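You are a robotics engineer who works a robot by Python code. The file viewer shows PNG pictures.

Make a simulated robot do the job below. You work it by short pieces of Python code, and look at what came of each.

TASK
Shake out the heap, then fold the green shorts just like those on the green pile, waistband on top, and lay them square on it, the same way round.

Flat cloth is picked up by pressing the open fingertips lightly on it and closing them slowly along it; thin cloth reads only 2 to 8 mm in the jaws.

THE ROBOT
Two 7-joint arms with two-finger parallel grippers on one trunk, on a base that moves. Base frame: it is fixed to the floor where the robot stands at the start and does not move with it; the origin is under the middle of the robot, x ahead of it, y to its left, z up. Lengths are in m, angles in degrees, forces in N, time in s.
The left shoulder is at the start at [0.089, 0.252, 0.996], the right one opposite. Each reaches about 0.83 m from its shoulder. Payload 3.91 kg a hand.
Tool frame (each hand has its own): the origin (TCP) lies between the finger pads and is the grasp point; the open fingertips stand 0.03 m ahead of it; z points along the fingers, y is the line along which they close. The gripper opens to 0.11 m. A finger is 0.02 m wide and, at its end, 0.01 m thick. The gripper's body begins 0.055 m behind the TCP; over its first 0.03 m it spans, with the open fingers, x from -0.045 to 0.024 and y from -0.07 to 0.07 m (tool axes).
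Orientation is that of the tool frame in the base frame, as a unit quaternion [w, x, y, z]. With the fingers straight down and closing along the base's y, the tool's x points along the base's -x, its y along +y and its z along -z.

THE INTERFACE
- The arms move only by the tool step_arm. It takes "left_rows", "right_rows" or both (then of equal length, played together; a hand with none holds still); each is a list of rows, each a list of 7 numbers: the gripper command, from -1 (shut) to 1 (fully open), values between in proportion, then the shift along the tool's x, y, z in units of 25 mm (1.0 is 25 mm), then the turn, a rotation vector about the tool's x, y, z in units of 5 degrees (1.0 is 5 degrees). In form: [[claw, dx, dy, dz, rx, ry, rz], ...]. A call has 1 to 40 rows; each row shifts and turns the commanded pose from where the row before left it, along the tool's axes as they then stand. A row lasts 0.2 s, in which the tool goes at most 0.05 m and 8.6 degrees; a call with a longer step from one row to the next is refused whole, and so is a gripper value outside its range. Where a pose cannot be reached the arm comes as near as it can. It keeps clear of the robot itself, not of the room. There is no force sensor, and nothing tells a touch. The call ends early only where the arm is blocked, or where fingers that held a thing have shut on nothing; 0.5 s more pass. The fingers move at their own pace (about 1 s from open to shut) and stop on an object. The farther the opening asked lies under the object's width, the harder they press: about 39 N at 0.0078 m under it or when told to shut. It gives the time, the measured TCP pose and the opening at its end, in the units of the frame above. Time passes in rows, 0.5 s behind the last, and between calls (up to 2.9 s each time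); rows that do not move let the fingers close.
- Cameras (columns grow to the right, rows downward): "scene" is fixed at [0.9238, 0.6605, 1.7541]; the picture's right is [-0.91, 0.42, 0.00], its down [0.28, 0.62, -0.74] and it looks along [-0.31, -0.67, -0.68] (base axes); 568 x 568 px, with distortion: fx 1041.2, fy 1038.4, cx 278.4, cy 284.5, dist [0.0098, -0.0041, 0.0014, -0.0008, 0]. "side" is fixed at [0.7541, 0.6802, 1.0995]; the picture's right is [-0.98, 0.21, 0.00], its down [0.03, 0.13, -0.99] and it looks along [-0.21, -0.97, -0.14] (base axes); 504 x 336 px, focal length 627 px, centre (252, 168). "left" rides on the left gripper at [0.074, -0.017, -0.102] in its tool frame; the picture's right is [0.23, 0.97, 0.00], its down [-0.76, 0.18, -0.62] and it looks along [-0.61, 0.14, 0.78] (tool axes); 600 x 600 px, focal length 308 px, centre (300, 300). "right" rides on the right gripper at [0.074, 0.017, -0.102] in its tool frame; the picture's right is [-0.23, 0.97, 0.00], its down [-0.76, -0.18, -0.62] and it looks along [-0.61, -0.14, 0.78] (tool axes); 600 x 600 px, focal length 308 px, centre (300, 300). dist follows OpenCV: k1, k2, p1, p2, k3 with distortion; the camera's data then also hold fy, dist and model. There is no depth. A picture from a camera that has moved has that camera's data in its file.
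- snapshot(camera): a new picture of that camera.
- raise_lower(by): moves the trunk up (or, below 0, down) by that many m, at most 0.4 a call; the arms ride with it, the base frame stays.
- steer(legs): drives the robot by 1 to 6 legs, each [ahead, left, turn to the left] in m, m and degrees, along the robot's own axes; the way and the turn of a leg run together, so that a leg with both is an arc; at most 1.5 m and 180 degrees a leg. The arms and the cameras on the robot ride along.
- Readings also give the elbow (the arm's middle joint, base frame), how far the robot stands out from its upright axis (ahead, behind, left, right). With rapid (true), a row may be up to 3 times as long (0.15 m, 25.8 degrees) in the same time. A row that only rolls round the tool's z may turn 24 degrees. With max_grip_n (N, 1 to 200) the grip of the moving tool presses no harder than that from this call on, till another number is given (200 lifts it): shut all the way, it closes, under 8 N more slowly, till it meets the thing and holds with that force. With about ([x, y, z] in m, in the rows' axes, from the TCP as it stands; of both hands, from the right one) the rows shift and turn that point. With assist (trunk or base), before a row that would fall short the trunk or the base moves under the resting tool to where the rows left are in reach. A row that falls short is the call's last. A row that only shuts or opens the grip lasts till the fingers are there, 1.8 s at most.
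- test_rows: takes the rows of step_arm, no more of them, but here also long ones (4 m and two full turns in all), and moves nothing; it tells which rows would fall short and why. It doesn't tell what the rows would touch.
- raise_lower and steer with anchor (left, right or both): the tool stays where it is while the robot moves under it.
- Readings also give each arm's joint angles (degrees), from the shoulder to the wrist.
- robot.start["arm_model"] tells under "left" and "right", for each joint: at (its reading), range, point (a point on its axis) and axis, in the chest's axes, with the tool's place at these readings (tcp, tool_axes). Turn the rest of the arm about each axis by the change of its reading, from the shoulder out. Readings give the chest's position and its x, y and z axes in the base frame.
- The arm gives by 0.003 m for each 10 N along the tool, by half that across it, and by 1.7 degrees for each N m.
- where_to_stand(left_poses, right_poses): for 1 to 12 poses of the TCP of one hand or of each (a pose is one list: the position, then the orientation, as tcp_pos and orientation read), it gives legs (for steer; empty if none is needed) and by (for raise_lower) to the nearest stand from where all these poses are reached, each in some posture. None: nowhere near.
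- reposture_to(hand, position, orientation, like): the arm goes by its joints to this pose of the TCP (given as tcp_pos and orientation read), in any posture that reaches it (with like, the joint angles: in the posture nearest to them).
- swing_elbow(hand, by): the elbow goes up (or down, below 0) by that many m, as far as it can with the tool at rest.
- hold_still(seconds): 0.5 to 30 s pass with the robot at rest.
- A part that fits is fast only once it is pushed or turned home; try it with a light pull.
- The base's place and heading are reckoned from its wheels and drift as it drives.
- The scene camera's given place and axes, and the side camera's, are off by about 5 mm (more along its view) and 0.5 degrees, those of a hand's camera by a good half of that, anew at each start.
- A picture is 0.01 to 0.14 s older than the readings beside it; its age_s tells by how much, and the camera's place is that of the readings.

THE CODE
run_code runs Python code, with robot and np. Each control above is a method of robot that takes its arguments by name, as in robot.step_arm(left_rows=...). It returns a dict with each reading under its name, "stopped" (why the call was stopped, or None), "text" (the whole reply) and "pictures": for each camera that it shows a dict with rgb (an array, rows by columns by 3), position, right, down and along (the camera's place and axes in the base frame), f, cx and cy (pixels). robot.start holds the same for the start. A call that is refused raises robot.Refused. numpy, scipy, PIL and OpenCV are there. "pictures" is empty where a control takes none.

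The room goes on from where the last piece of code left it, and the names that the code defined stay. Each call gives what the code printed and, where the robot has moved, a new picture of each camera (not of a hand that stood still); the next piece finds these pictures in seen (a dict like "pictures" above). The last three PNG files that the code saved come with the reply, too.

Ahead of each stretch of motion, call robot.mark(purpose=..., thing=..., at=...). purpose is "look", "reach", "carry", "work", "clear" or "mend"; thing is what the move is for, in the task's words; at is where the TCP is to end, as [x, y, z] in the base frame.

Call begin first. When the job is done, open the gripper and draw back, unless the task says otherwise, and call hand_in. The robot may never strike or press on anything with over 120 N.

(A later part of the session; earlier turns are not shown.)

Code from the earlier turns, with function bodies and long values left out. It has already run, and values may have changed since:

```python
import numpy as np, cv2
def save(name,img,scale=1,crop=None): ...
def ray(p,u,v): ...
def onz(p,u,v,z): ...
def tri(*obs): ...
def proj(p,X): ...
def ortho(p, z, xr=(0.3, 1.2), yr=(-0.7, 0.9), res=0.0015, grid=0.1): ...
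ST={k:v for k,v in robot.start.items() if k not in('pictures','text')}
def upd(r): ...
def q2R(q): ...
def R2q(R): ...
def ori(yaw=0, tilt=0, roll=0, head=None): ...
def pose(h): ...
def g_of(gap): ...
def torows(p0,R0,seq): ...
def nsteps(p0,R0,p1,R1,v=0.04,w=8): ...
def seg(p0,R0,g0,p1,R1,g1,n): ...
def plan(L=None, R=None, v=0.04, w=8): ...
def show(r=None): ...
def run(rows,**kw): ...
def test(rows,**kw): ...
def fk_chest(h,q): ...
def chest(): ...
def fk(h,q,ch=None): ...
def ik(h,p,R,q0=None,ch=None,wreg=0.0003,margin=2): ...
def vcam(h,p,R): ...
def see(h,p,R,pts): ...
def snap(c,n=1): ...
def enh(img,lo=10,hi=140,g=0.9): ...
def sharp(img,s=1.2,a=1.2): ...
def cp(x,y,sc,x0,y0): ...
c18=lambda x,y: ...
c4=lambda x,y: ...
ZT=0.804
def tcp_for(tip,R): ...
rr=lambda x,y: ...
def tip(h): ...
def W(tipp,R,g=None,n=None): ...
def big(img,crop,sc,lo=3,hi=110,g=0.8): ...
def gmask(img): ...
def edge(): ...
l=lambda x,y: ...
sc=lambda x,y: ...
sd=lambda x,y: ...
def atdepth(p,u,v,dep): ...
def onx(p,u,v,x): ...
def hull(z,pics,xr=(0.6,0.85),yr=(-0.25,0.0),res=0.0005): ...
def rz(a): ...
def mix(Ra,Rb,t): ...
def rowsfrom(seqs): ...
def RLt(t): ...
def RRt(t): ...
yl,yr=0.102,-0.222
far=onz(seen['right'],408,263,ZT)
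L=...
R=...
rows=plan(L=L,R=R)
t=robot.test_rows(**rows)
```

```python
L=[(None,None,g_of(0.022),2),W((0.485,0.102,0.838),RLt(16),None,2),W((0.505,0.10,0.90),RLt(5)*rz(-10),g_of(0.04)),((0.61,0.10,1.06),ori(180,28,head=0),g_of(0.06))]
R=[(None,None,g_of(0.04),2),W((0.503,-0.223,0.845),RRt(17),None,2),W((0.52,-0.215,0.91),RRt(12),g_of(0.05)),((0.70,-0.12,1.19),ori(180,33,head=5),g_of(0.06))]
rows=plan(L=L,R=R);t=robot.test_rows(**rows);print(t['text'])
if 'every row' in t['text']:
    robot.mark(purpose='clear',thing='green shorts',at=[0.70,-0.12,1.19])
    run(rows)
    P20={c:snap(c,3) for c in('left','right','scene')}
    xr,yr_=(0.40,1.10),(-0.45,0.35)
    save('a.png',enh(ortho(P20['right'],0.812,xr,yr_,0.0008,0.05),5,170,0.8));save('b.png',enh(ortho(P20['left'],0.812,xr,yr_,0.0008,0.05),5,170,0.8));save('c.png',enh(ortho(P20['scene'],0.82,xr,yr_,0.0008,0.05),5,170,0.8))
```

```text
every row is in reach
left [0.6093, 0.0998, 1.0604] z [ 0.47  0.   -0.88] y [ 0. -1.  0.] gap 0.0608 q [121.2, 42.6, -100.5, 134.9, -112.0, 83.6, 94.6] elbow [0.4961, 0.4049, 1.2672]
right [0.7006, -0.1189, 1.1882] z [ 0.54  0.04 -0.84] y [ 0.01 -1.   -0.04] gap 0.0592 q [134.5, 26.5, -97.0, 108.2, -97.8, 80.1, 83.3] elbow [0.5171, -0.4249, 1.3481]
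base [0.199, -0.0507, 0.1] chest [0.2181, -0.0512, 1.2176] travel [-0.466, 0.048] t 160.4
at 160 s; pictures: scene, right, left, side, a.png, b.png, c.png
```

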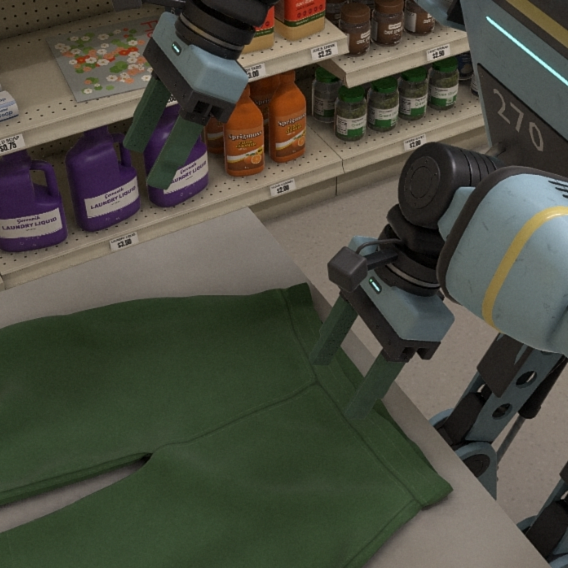

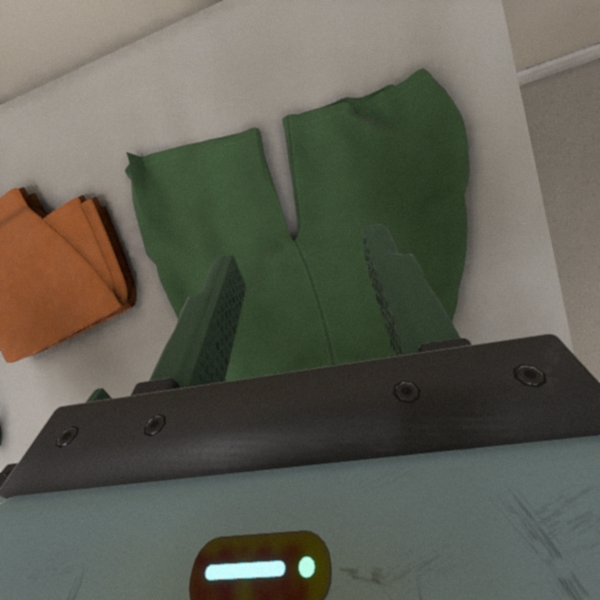

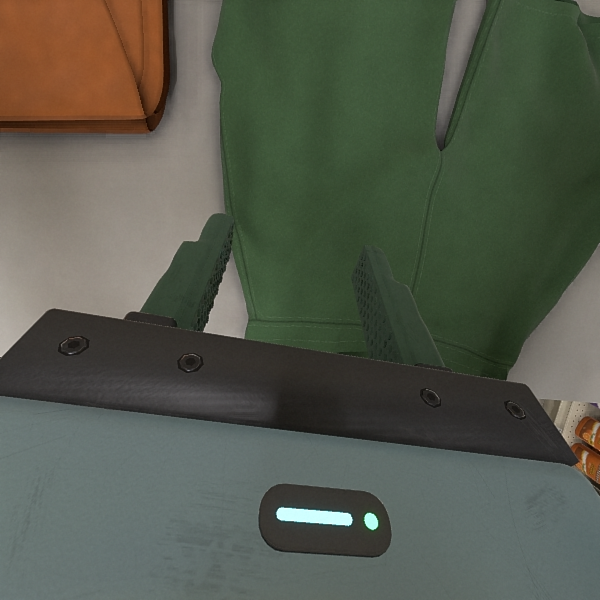

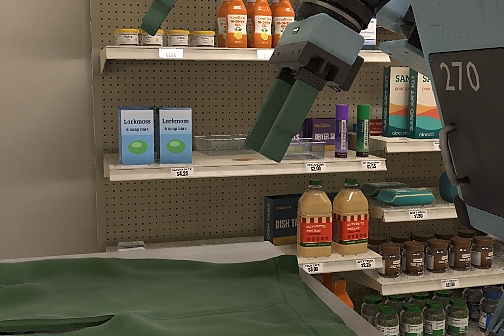

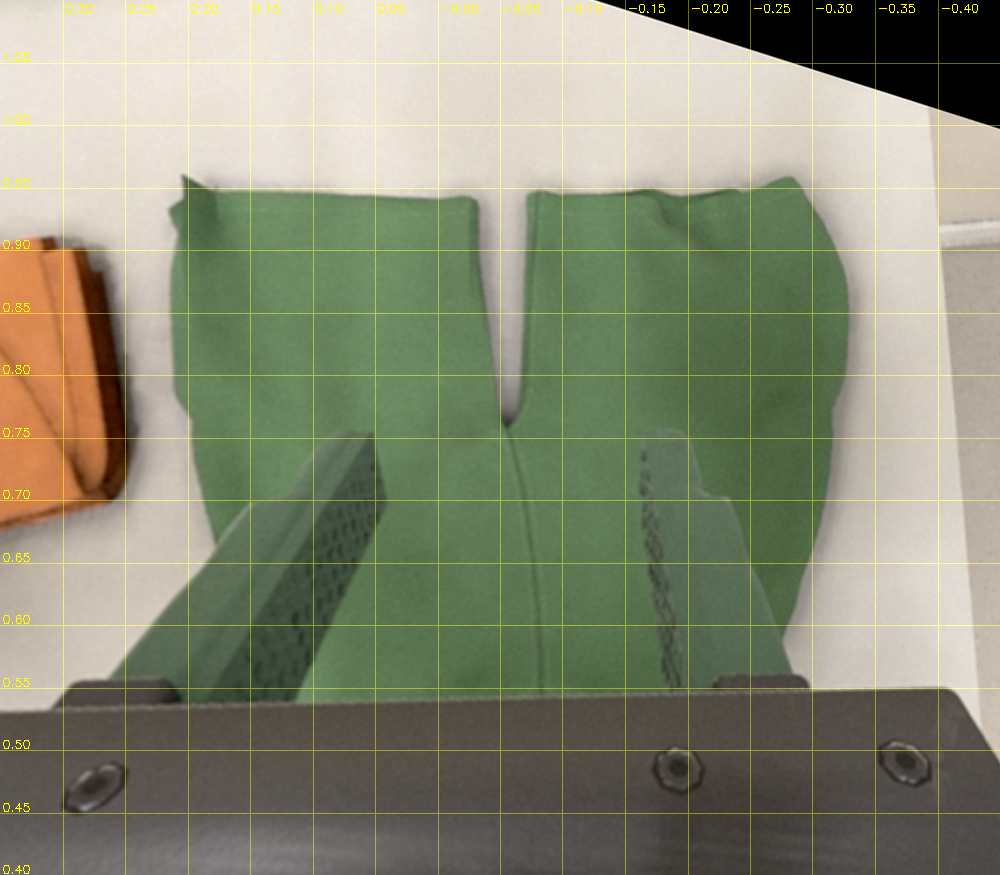

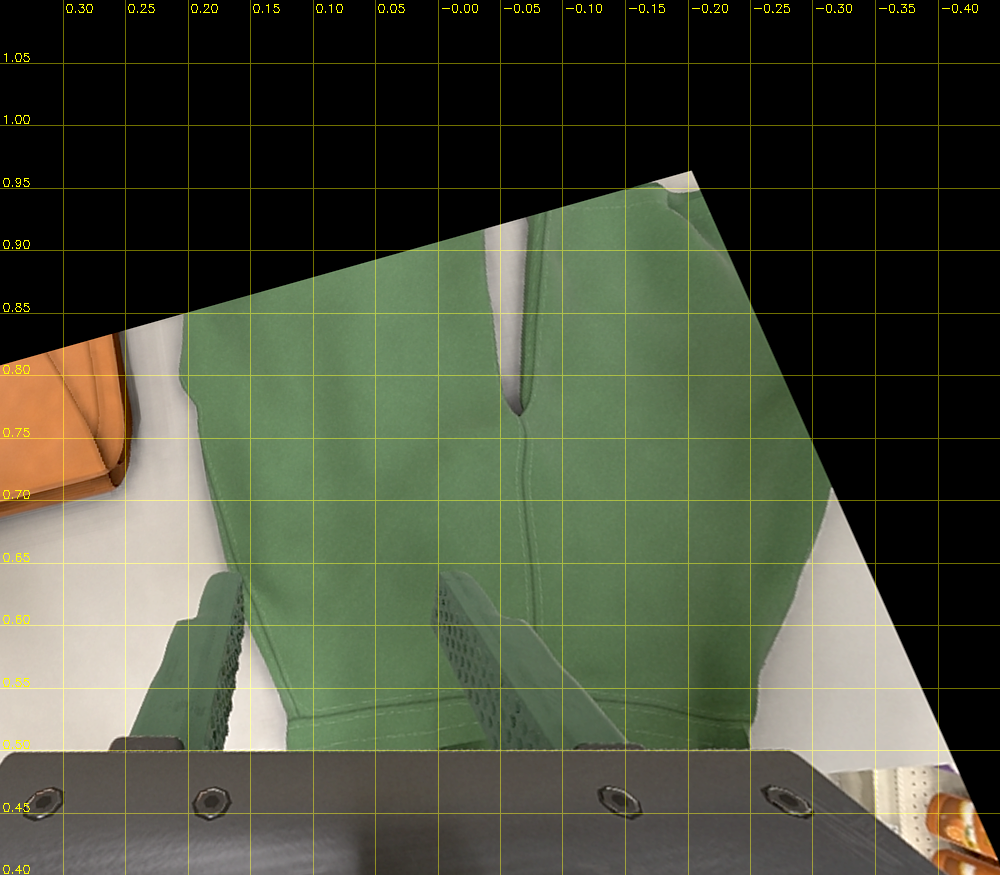

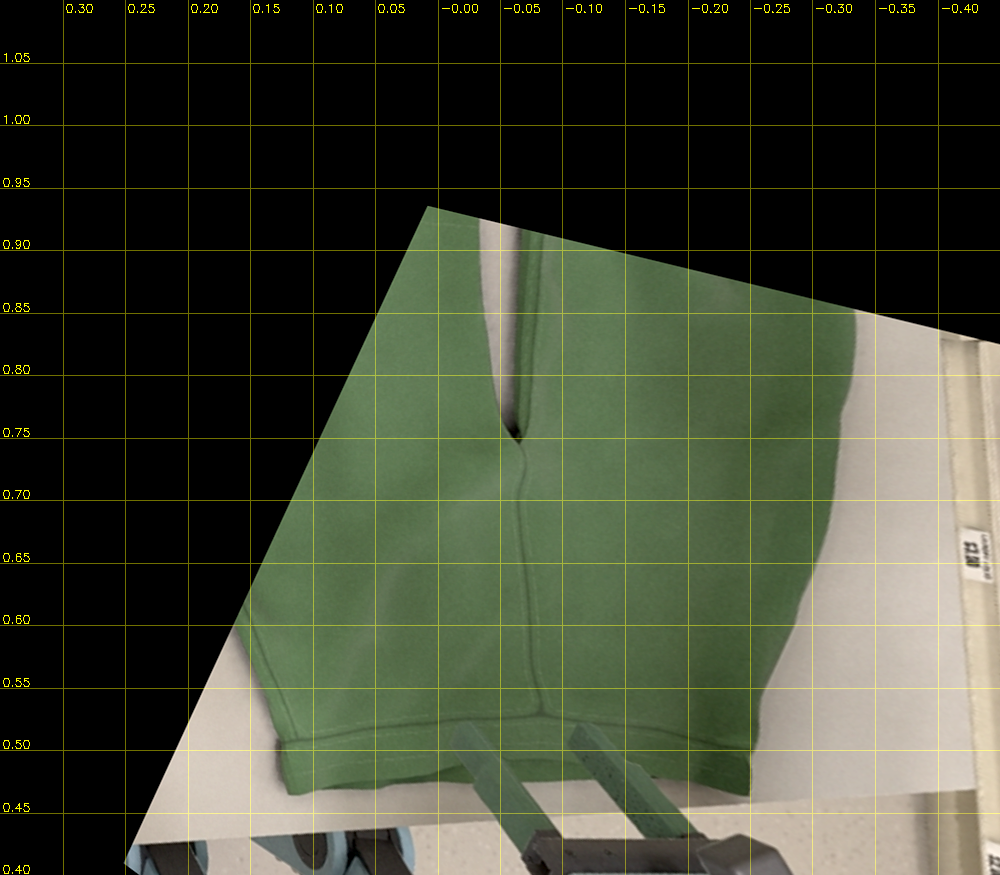

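```python
P20['right']=snap('right',10)
im=sharp(P20['right']['rgb'],1.4,1.6)
save('a.png',big(im,(270,50,490,190),5.5,15,115,0.9))
save('b.png',big(im,(105,115,275,235),6,15,115,0.9))
save('c.png',big(snap('side',4)['rgb'],(0,235,400,336),3.2,15,115,0.9))
```

```text
at 160 s; pictures: a.png, b.png, c.png
```

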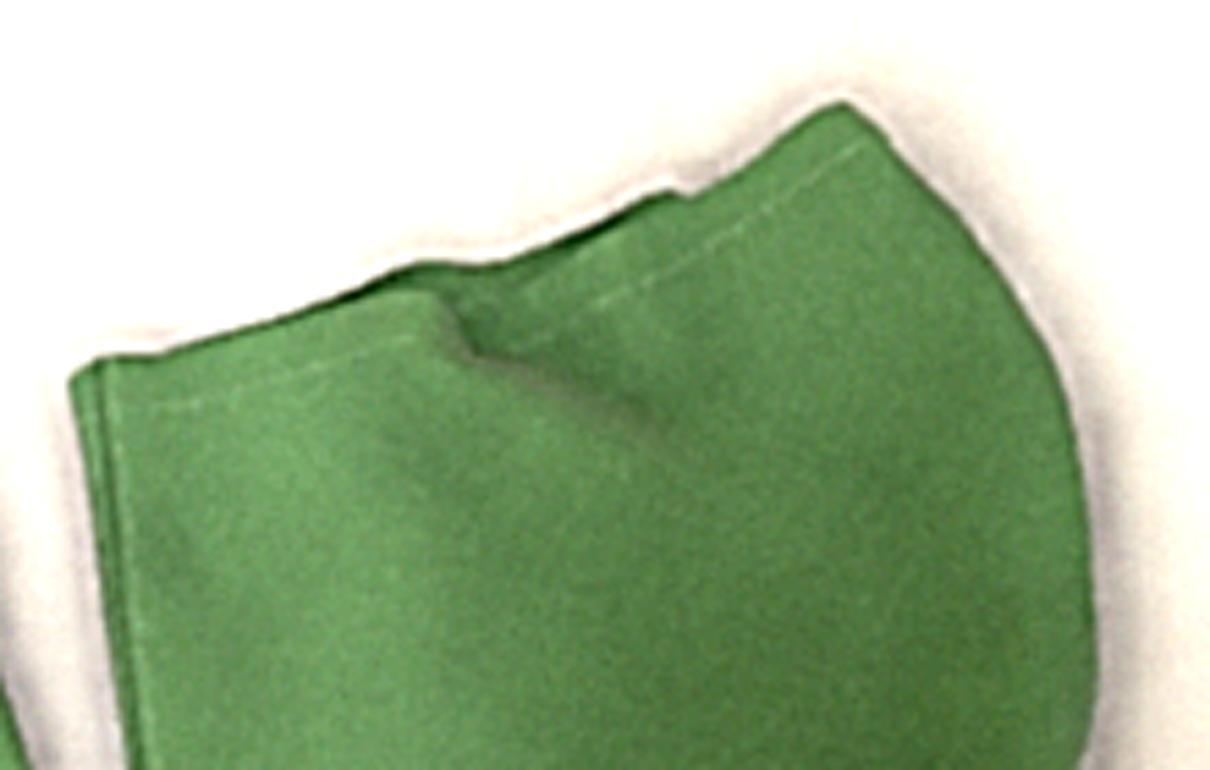

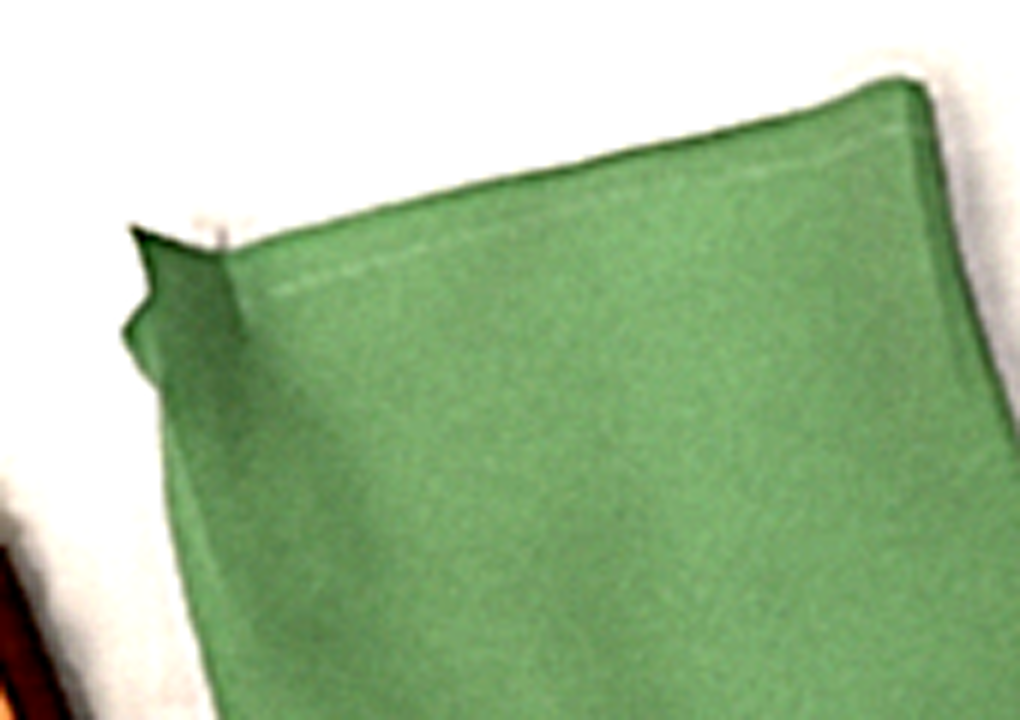

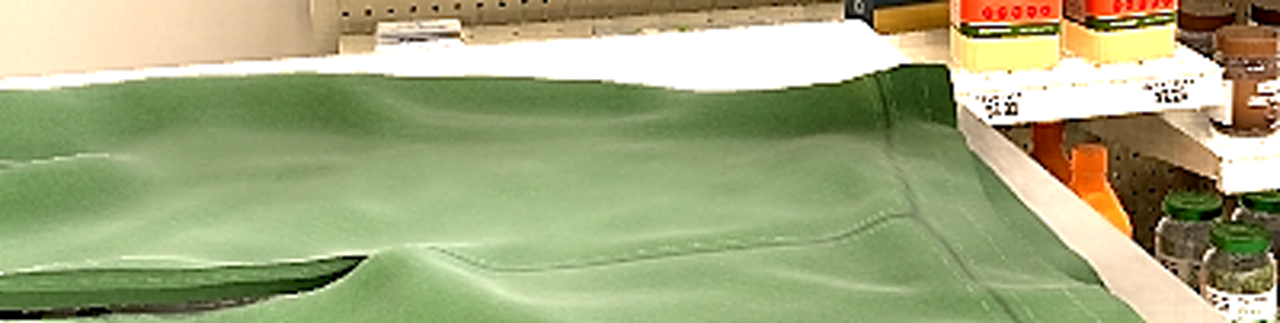

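```python
robot.mark(purpose='reach',thing='green shorts (right hem corner)',at=[0.92,-0.28,0.835])
r=upd(robot.raise_lower(by=-0.10));show(r);print(ST['chest axes'])
RH=ori(185,32,head=5)
rows=plan(R=[W((0.90,-0.283,0.90),RH,g_of(0.06))]);t=robot.test_rows(**plan(R=[W((0.90,-0.283,0.90),RH,g_of(0.06)),W((0.935,-0.283,0.807),RH)]));print(t['text'])
if 'every row' in t['text']:
    run(rows);P21=snap('right',6)
    save('a.png',enh(ortho(P21,0.812,(0.78,1.02),(-0.40,-0.10),0.0003,0.02),5,150,0.8))
```

```text
left [0.6089, 0.0999, 0.9611] z [ 0.47  0.   -0.88] y [-0. -1. -0.] gap 0.0608 q [100.6, 39.1, -64.5, 140.8, -119.1, 111.3, 87.6] elbow [0.533, 0.3901, 1.0251]
right [0.7011, -0.1196, 1.0896] z [ 0.54  0.05 -0.84] y [ 0.01 -1.   -0.05] gap 0.0592 q [126.0, 25.3, -70.4, 113.8, -108.9, 103.0, 82.6] elbow [0.5788, -0.42, 1.1482]
base [0.199, -0.0507, 0.1] chest [0.2509, -0.0517, 1.1122] travel [-0.366, 0.148] t 162.2
[[0.8697, 0.0007, -0.4935], [-0.0008, 1.0, 0.0001], [0.4935, 0.0003, 0.8697]]
every row is in reach
left [0.6093, 0.1, 0.9599] z [ 0.47  0.   -0.88] y [-0. -1. -0.] gap 0.0608 q [101.1, 39.0, -64.3, 140.8, -118.6, 111.5, 87.8] elbow [0.534, 0.3901, 1.024]
right [0.8839, -0.2842, 0.9236] z [ 0.52  0.05 -0.85] y [ 0.09 -1.   -0.  ] gap 0.0592 q [111.1, 38.7, -79.0, 84.3, -118.1, 70.4, 42.2] elbow [0.5449, -0.4879, 1.063]
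base [0.199, -0.0507, 0.1] chest [0.2517, -0.0513, 1.1096] travel [-0.366, 0.148] t 164.2
at 164 s; pictures: scene, right, left, side, a.png
```

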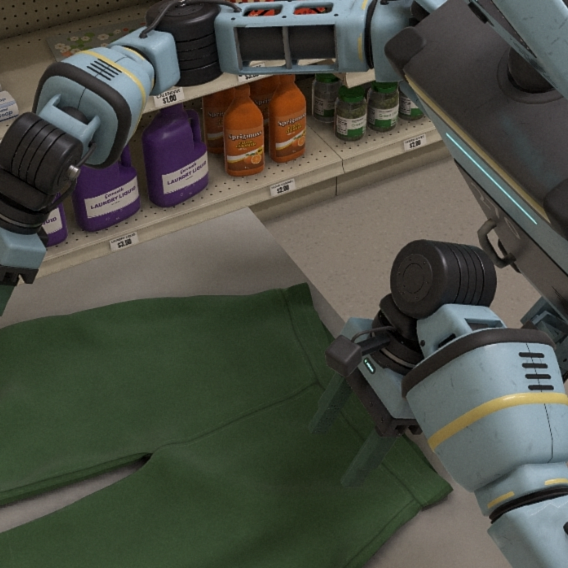

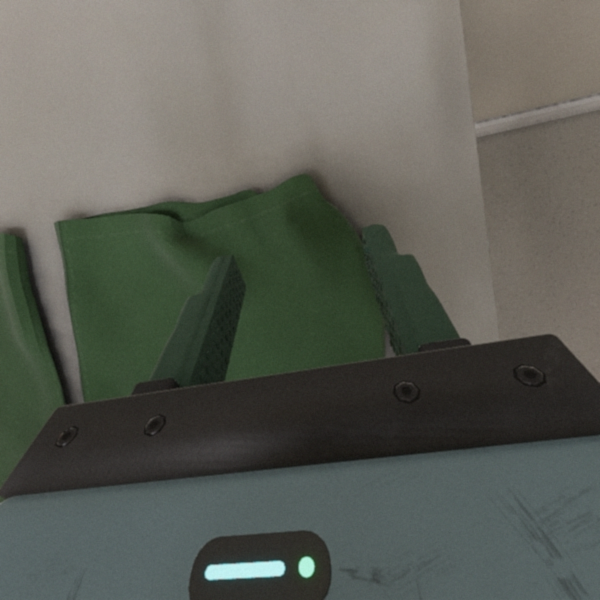

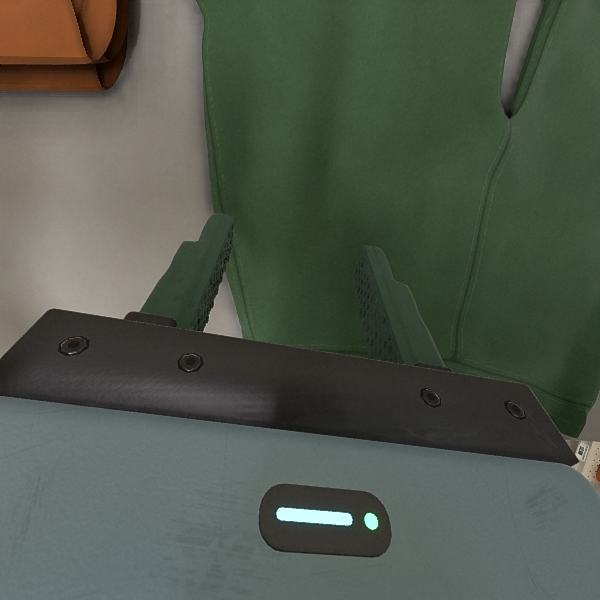

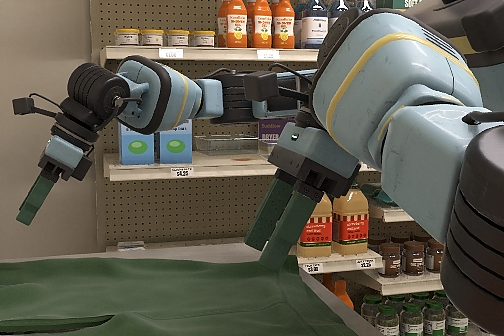

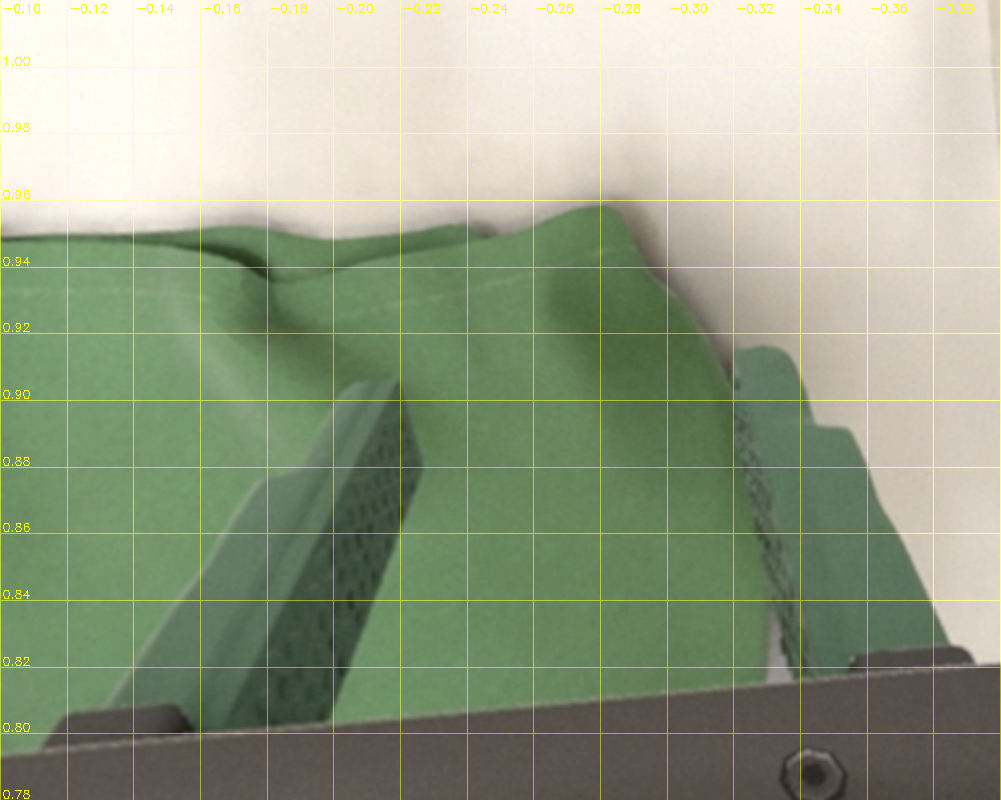

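```python
run(plan(R=[W((0.925,-0.285,0.83),RH,g_of(0.064)),W((0.934,-0.285,0.808),RH,None,2),(None,None,-1,6),(None,None,-1,1)]));print(tip('right'))
if ST['right_finger_gap']>0.001:
    robot.mark(purpose='work',thing='green shorts (straighten right hem)',at=[0.92,-0.32,0.845])
    run(plan(R=[W((0.936,-0.298,0.855),RH,None,2),W((0.935,-0.322,0.835),RH,None,2)]))
```

```text
left [0.609, 0.1002, 0.9598] z [ 0.47  0.   -0.88] y [-0. -1. -0.] gap 0.0608 q [100.7, 39.2, -64.6, 140.8, -119.1, 111.2, 87.7] elbow [0.5332, 0.3901, 1.0249]
right [0.9179, -0.2862, 0.8355] z [ 0.53  0.04 -0.85] y [ 0.09 -1.    0.  ] gap 0.0072 q [104.2, 32.4, -81.8, 70.1, -121.6, 59.1, 38.4] elbow [0.556, -0.4561, 1.0268]
base [0.199, -0.0507, 0.1] chest [0.2512, -0.0511, 1.1119] travel [-0.366, 0.148] t 168.1
[ 0.9338 -0.2849  0.8101]
left [0.6092, 0.1002, 0.9598] z [ 0.47  0.   -0.88] y [-0. -1. -0.] gap 0.0608 q [100.7, 39.2, -64.6, 140.8, -119.1, 111.2, 87.7] elbow [0.5332, 0.3901, 1.0249]
right [0.9199, -0.3234, 0.8582] z [ 0.53  0.05 -0.85] y [ 0.09 -1.   -0.  ] gap 0.0048 q [105.4, 36.5, -79.7, 70.7, -118.3, 59.8, 33.4] elbow [0.5469, -0.477, 1.037]
base [0.199, -0.0507, 0.1] chest [0.2514, -0.0511, 1.1119] travel [-0.366, 0.148] t 169.6
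at 170 s; pictures: scene, right, side
```

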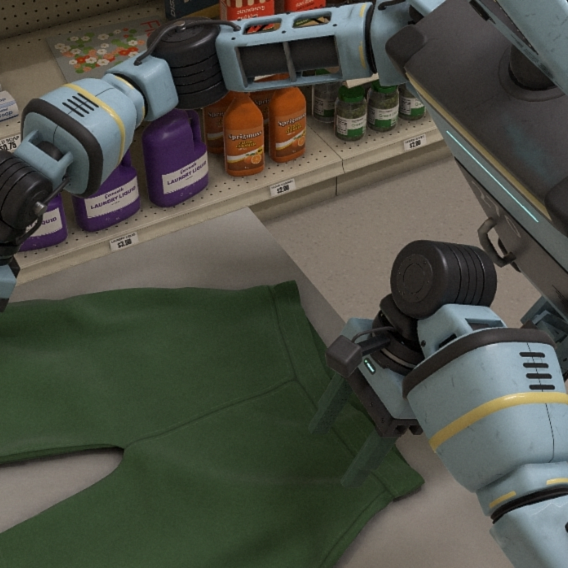

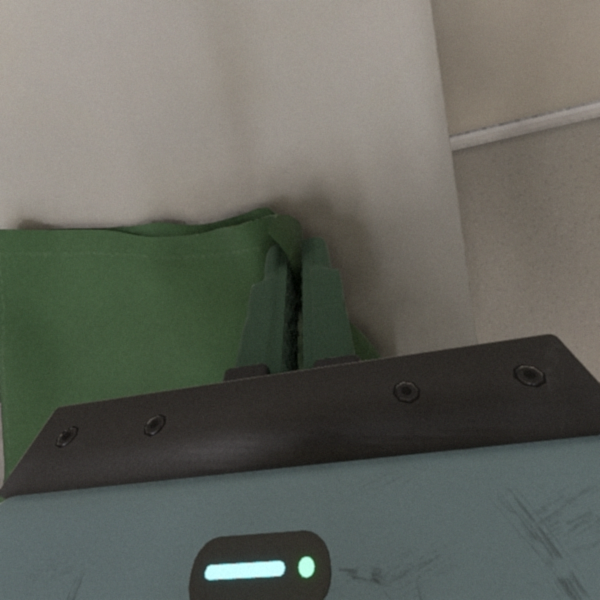

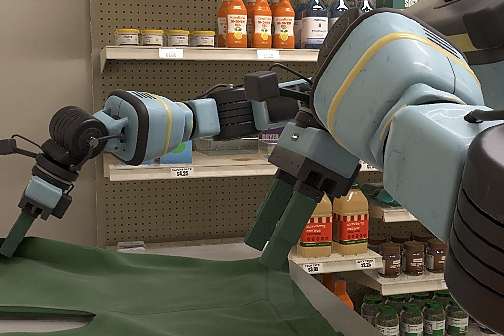

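```python
robot.mark(purpose='clear',thing='green shorts',at=[0.76,-0.12,1.16])
run(plan(R=[W((0.935,-0.318,0.82),RH,None,1),(None,None,g_of(0.035),2),W((0.92,-0.318,0.87),RH,g_of(0.05),2),((0.76,-0.12,1.16),ori(182,30,head=5),g_of(0.06))]))
P22={c:snap(c,3) for c in('left','right','scene')}
xr,yr_=(0.40,1.10),(-0.45,0.35)
save('a.png',enh(ortho(P22['right'],0.812,xr,yr_,0.0008,0.05),5,170,0.8));save('c.png',enh(ortho(P22['scene'],0.82,xr,yr_,0.0008,0.05),5,170,0.8))
```

```text
left [0.6095, 0.0998, 0.9598] z [ 0.47  0.   -0.88] y [-0. -1. -0.] gap 0.0608 q [100.9, 39.1, -64.5, 140.8, -118.9, 111.4, 87.7] elbow [0.533, 0.3899, 1.0241]
right [0.7618, -0.1184, 1.1606] z [ 0.49  0.03 -0.87] y [ 0.03 -1.   -0.02] gap 0.0588 q [136.7, 20.4, -73.1, 91.1, -101.1, 100.7, 66.8] elbow [0.574, -0.392, 1.2041]
base [0.199, -0.0507, 0.1] chest [0.2519, -0.0517, 1.1108] travel [-0.366, 0.148] t 178.2
at 178 s; pictures: scene, right, side, a.png, c.png
```

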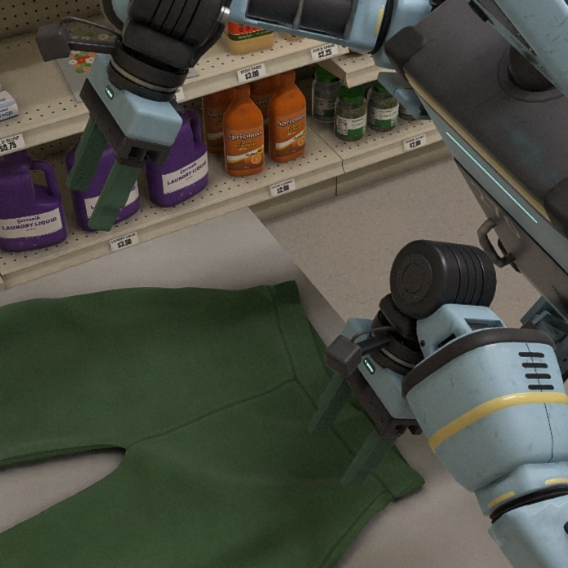

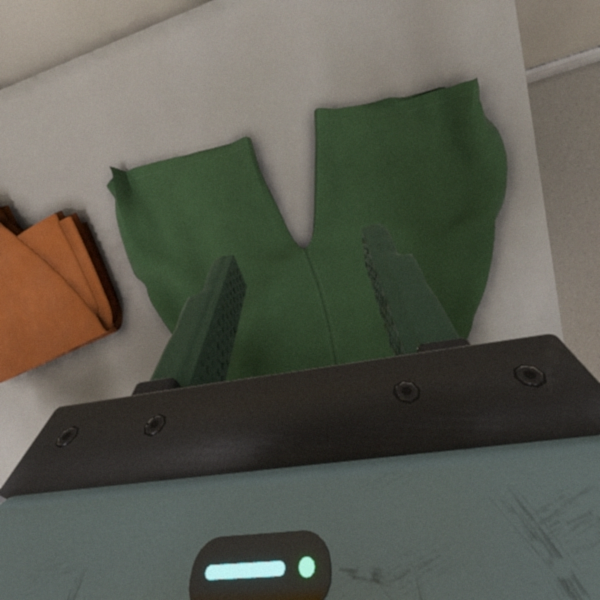

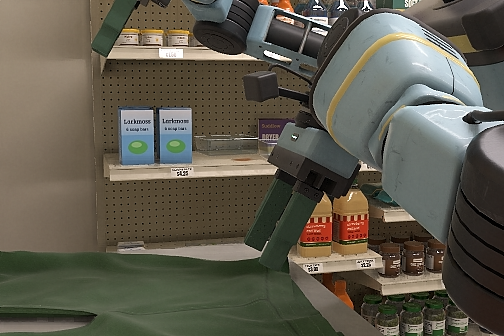

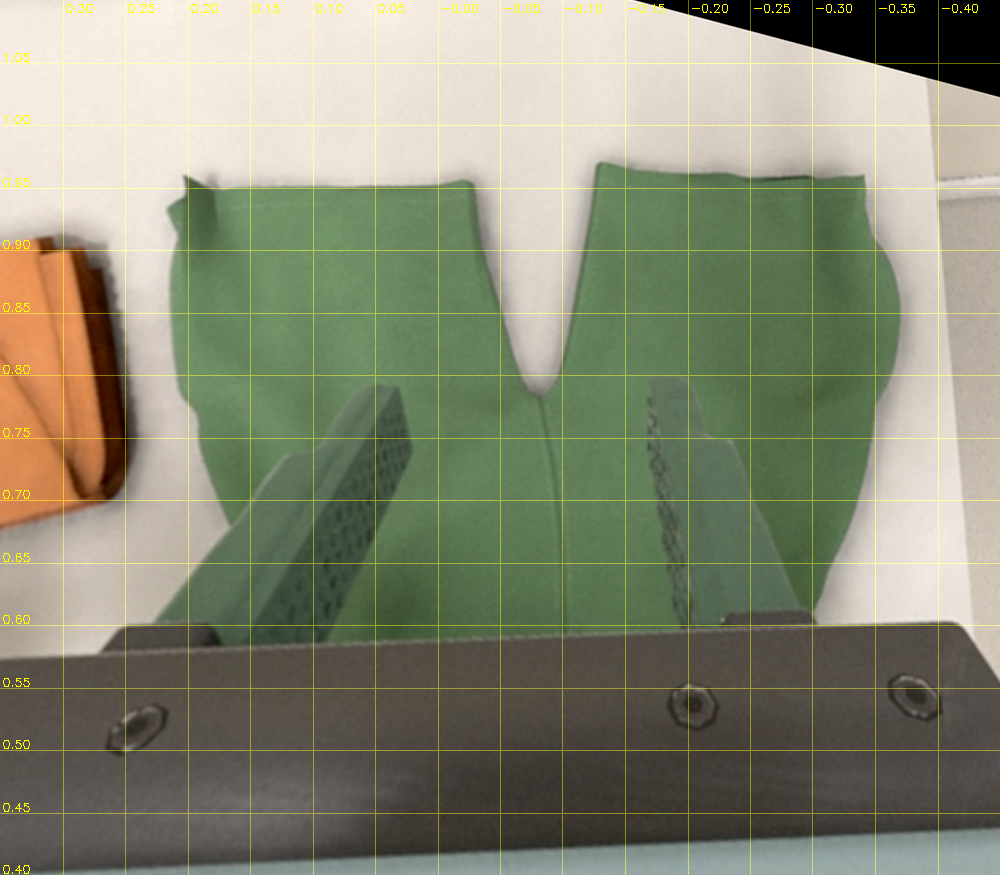

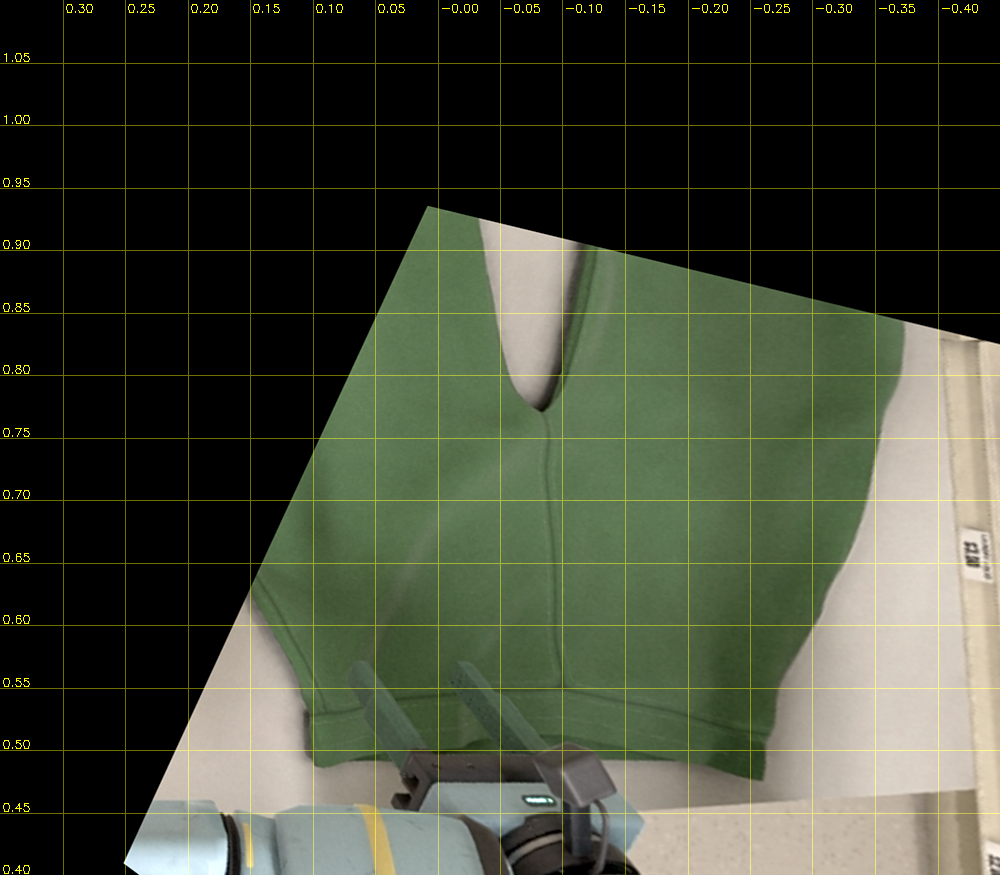

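```python
def as_from(B,w):
    # pose w as seen from a base at B, re-expressed for the base where it now stands
    b=ST['robot x, y, heading'];Rz=rz(b[2]-B[2])
    p=Rz.apply(np.array(w[0])-np.array([B[0],B[1],0]))+np.array([b[0],b[1],0])
    return (p,Rz*w[1])+tuple(w[2:])
def testB(B,L=None,R=None):
    L=L and [as_from(B,w) for w in L];R=R and [as_from(B,w) for w in R]
    rows=plan(L=L,R=R,v=0.08,w=15);n=len(next(iter(rows.values())))
    print(B,n,robot.test_rows(**rows)['text'])
    for h,X in(('left',L),('right',R)):
        q=None
        for w in X or []: q,e,a=ik(h,w[0],w[1],q);print('  ',h,q,e,a)
B0=(0.18,0.025,18);B1=(0.18,-0.245,18)
RWL=ori(180,20,head=0);RHL=ori(185,34,head=10)
testB(B0,L=[W((0.52,0.085,0.89),RWL),W((0.52,0.085,0.807),RWL),W((0.52,0.055,0.89),RWL)],R=[W((0.90,0.18,0.89),RHL),W((0.927,0.185,0.808),RHL),W((0.925,0.06,0.985),RHL)])
testB(B1,L=[W((0.52,-0.215,0.89),RWL),W((0.515,-0.245,0.83),RWL)],R=[W((0.925,-0.21,0.985),RHL),W((0.93,-0.325,0.83),RHL)])
```

```text
(0.18, 0.025, 18) 9 every row is in reach
   left [ 102.4    4.   -79.1  126.9 -119.5  110.8   94.9] 0.0 0.0
   left [  96.3    7.   -90.1  124.6 -131.4  102.6   93.6] 0.0 0.0
   left [ 102.5   -1.4  -80.   123.  -120.3  111.3   96.4] 0.0 0.0
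   right [ 115.9   10.6  -88.5   63.6 -124.4   73.4   70.8] 0.0 0.0
   right [ 109.     4.5  -90.7   47.8 -126.7   62.5   66.2] 0.0 0.0
   right [ 122.3   28.9  -82.4   77.6 -118.1   80.2   62. ] 0.0 0.0
(0.18, -0.245, 18) 7 every row is in reach
   left [ 103.2   -1.3  -80.4  123.  -119.8  110.6   96.8] 0.0 0.0
   left [  98.7   -4.6  -89.3  118.2 -127.9  105.5   98.1] 0.0 0.0
   right [ 122.4   28.9  -82.6   77.6 -118.    80.1   62. ] 0.0 0.0
   right [ 108.    45.7  -87.5   87.  -126.4   63.1   63. ] 0.0 0.0
at 178 s; pictures: scene, side
```

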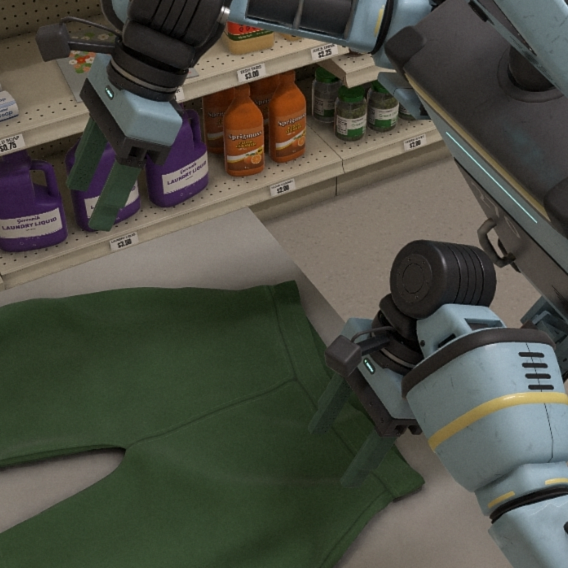

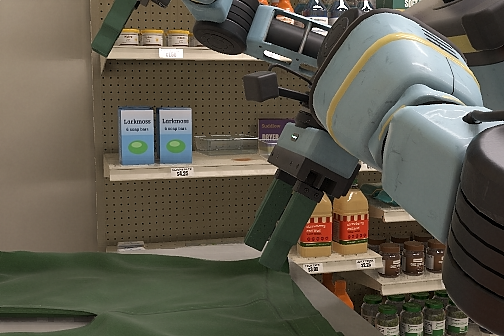

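```python
def leg_to(B):
    b=ST['robot x, y, heading'];th=np.radians(B[2]-b[2]);d=np.array([B[0]-b[0],B[1]-b[1],0])
    d=rz(-(b[2]+np.degrees(th)/2)).apply(d);k=1 if abs(th)<1e-3 else (th/2)/np.sin(th/2)
    return [float(d[0]*k),float(d[1]*k),float(np.degrees(th))]
robot.mark(purpose='reach',thing='green shorts (left side: waist corner and hem corner)',at=[0.91,0.185,0.835])
r=upd(robot.steer(legs=[leg_to(B0)]));show(r)
rows=plan(L=[W((0.525,0.085,0.885),ori(180,24,head=0),g_of(0.06))],R=[W((0.905,0.18,0.895),RHL,g_of(0.064))])
t=robot.test_rows(**rows);print(t['text'])
if 'every row' in t['text']:
    run(rows);P23={c:snap(c,5) for c in('left','right')}
    save('a.png',enh(ortho(P23['right'],0.812,(0.80,1.02),(0.02,0.30),0.0003,0.02),5,150,0.8))
    save('b.png',enh(ortho(P23['left'],0.812,(0.44,0.66),(-0.08,0.20),0.0003,0.02),5,150,0.8))
```

```text
left [0.525, 0.2933, 0.9599] z [ 0.45  0.14 -0.88] y [ 0.3  -0.95 -0.  ] gap 0.0608 q [100.8, 39.1, -64.5, 140.8, -118.9, 111.4, 87.7] elbow [0.3649, 0.5461, 1.0238]
right [0.7365, 0.1319, 1.1604] z [ 0.46  0.18 -0.87] y [ 0.34 -0.94 -0.02] gap 0.0588 q [136.7, 20.4, -73.1, 91.1, -101.1, 100.6, 66.7] elbow [0.6421, -0.187, 1.2028]
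base [0.1768, 0.0227, 17.7] chest [0.2302, 0.0409, 1.1111] travel [-0.365, 0.149] t 179.9
every row is in reach
left [0.5123, 0.0847, 0.912] z [ 0.41  0.01 -0.91] y [ 0.01 -1.   -0.  ] gap 0.0608 q [115.1, 5.2, -90.1, 128.3, -117.3, 98.8, 103.3] elbow [0.4869, 0.388, 1.074]
right [0.8884, 0.1773, 0.9199] z [ 0.55  0.1  -0.83] y [ 0.1  -0.99 -0.05] gap 0.0648 q [115.6, 9.8, -87.0, 61.8, -124.8, 73.5, 68.8] elbow [0.648, -0.1189, 1.0788]
base [0.1767, 0.0229, 17.7] chest [0.2301, 0.0408, 1.111] travel [-0.365, 0.149] t 182.1
at 182 s; pictures: scene, right, left, side, a.png, b.png
```

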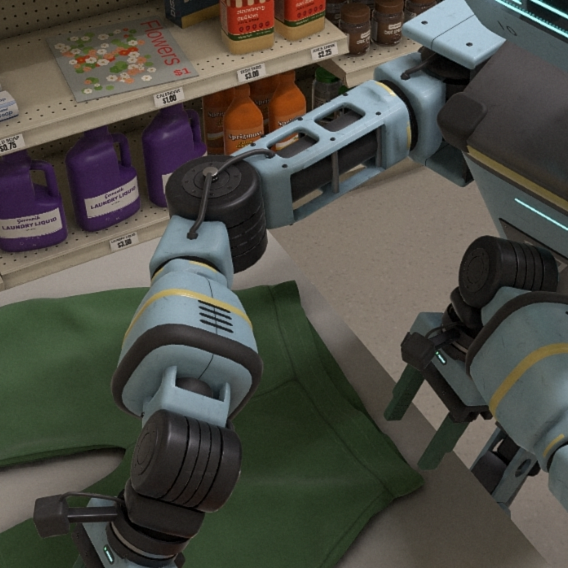

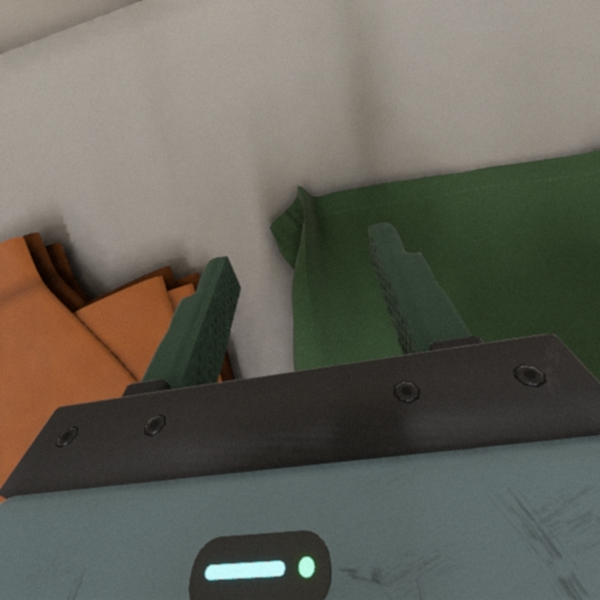

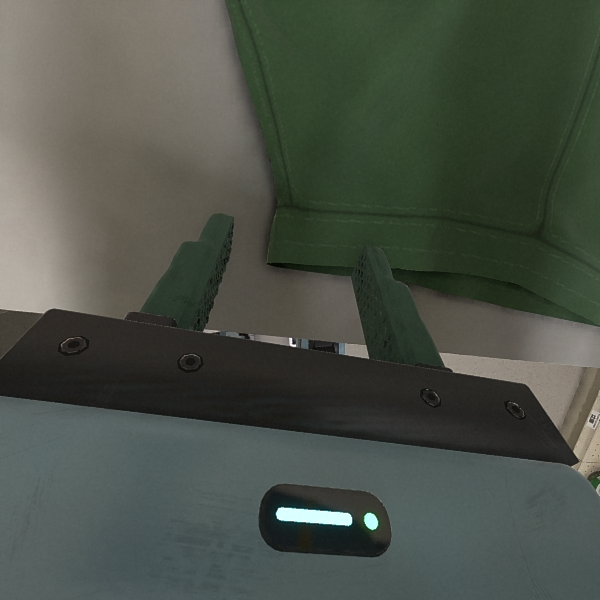

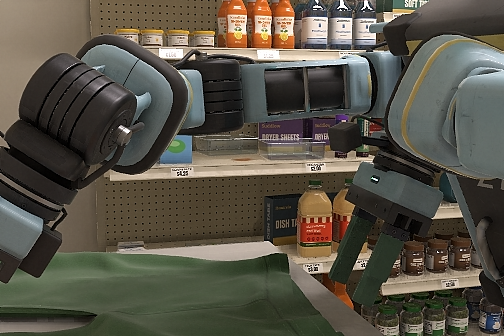

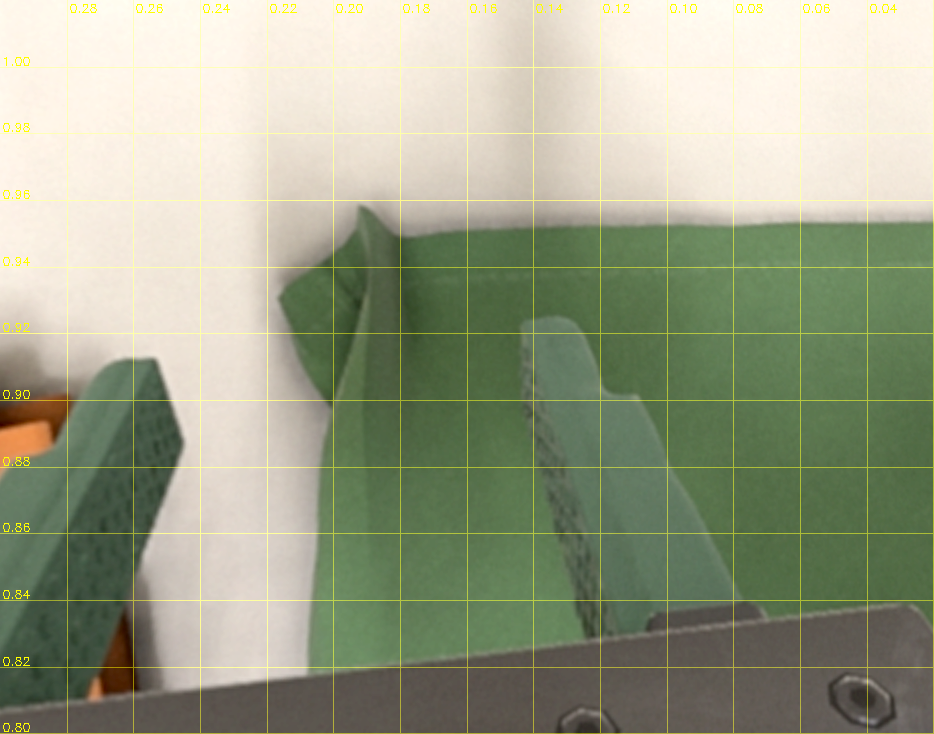

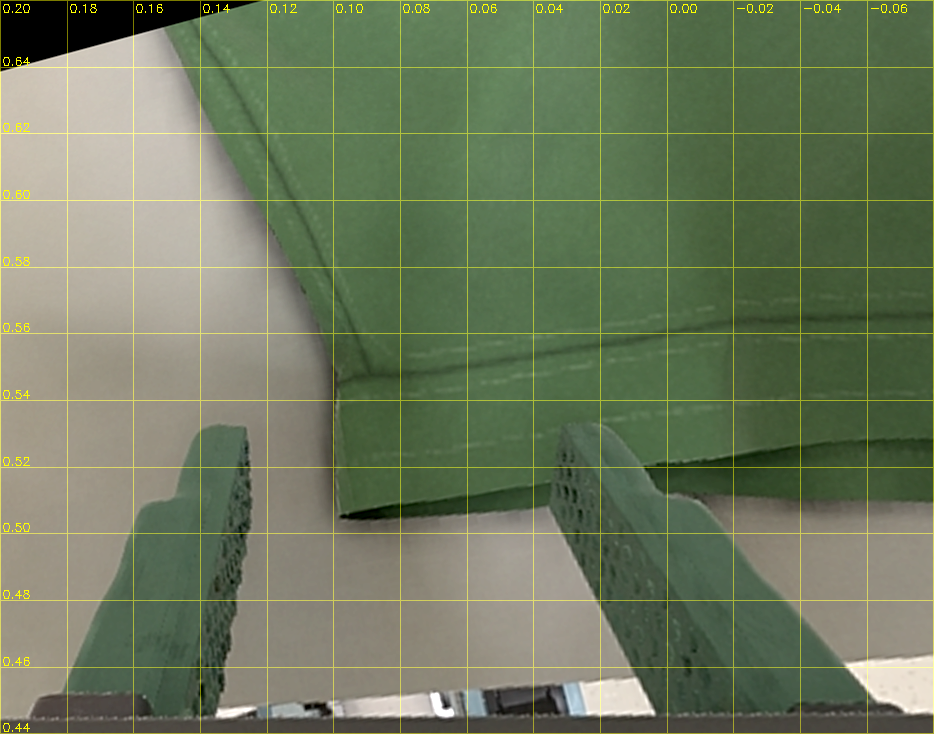

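```python
RWL=ori(180,22,head=0);RHL=ori(181,33,head=3)
L=[W((0.523,0.080,0.83),RWL,g_of(0.056)),W((0.530,0.080,0.807),RWL,None,2)]
R=[W((0.922,0.196,0.835),RHL,g_of(0.058)),W((0.933,0.196,0.809),RHL,None,2)]
rows=plan(L=L,R=R);t=robot.test_rows(**rows);print(t['text'])
if 'every row' in t['text']:
    run(rows);print(tip('left'),tip('right'))
    run(plan(L=[W((0.530,0.055,0.807),RWL,-1,7),(None,None,-1,1)],R=[W((0.933,0.171,0.809),RHL,-1,7),(None,None,-1,1)]));print(tip('left'),tip('right'))
```

```text
every row is in reach
left [0.5189, 0.08, 0.8358] z [ 0.37 -0.01 -0.93] y [-0.01 -1.    0.  ] gap 0.0556 q [108.6, 5.5, -99.3, 123.5, -126.4, 91.6, 101.1] elbow [0.4811, 0.388, 1.033]
right [0.9169, 0.1942, 0.8342] z [ 0.54  0.03 -0.84] y [ 0.02 -1.   -0.02] gap 0.0576 q [108.9, -4.8, -88.8, 31.6, -125.9, 63.3, 62.2] elbow [0.614, -0.0409, 1.0411]
base [0.1767, 0.0228, 17.7] chest [0.2301, 0.0405, 1.1114] travel [-0.365, 0.149] t 183.6
[0.5301 0.0798 0.808 ] [0.9331 0.195  0.8089]
left [0.5187, 0.0549, 0.836] z [ 0.37  0.01 -0.93] y [ 0.   -1.   -0.01] gap 0.008 q [107.9, 0.5, -98.8, 119.9, -126.0, 93.5, 102.6] elbow [0.4879, 0.3601, 1.0289]
right [0.9162, 0.171, 0.8341] z [ 0.55  0.03 -0.84] y [ 0.02 -1.   -0.02] gap 0.0024 q [108.8, 2.5, -89.5, 43.4, -127.4, 65.4, 67.2] elbow [0.6311, -0.0799, 1.039]
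base [0.1767, 0.0229, 17.7] chest [0.2299, 0.0408, 1.1114] travel [-0.365, 0.149] t 185.7
[0.5299 0.0551 0.8082] [0.9326 0.1719 0.809 ]
at 186 s; pictures: scene, right, left, side
```

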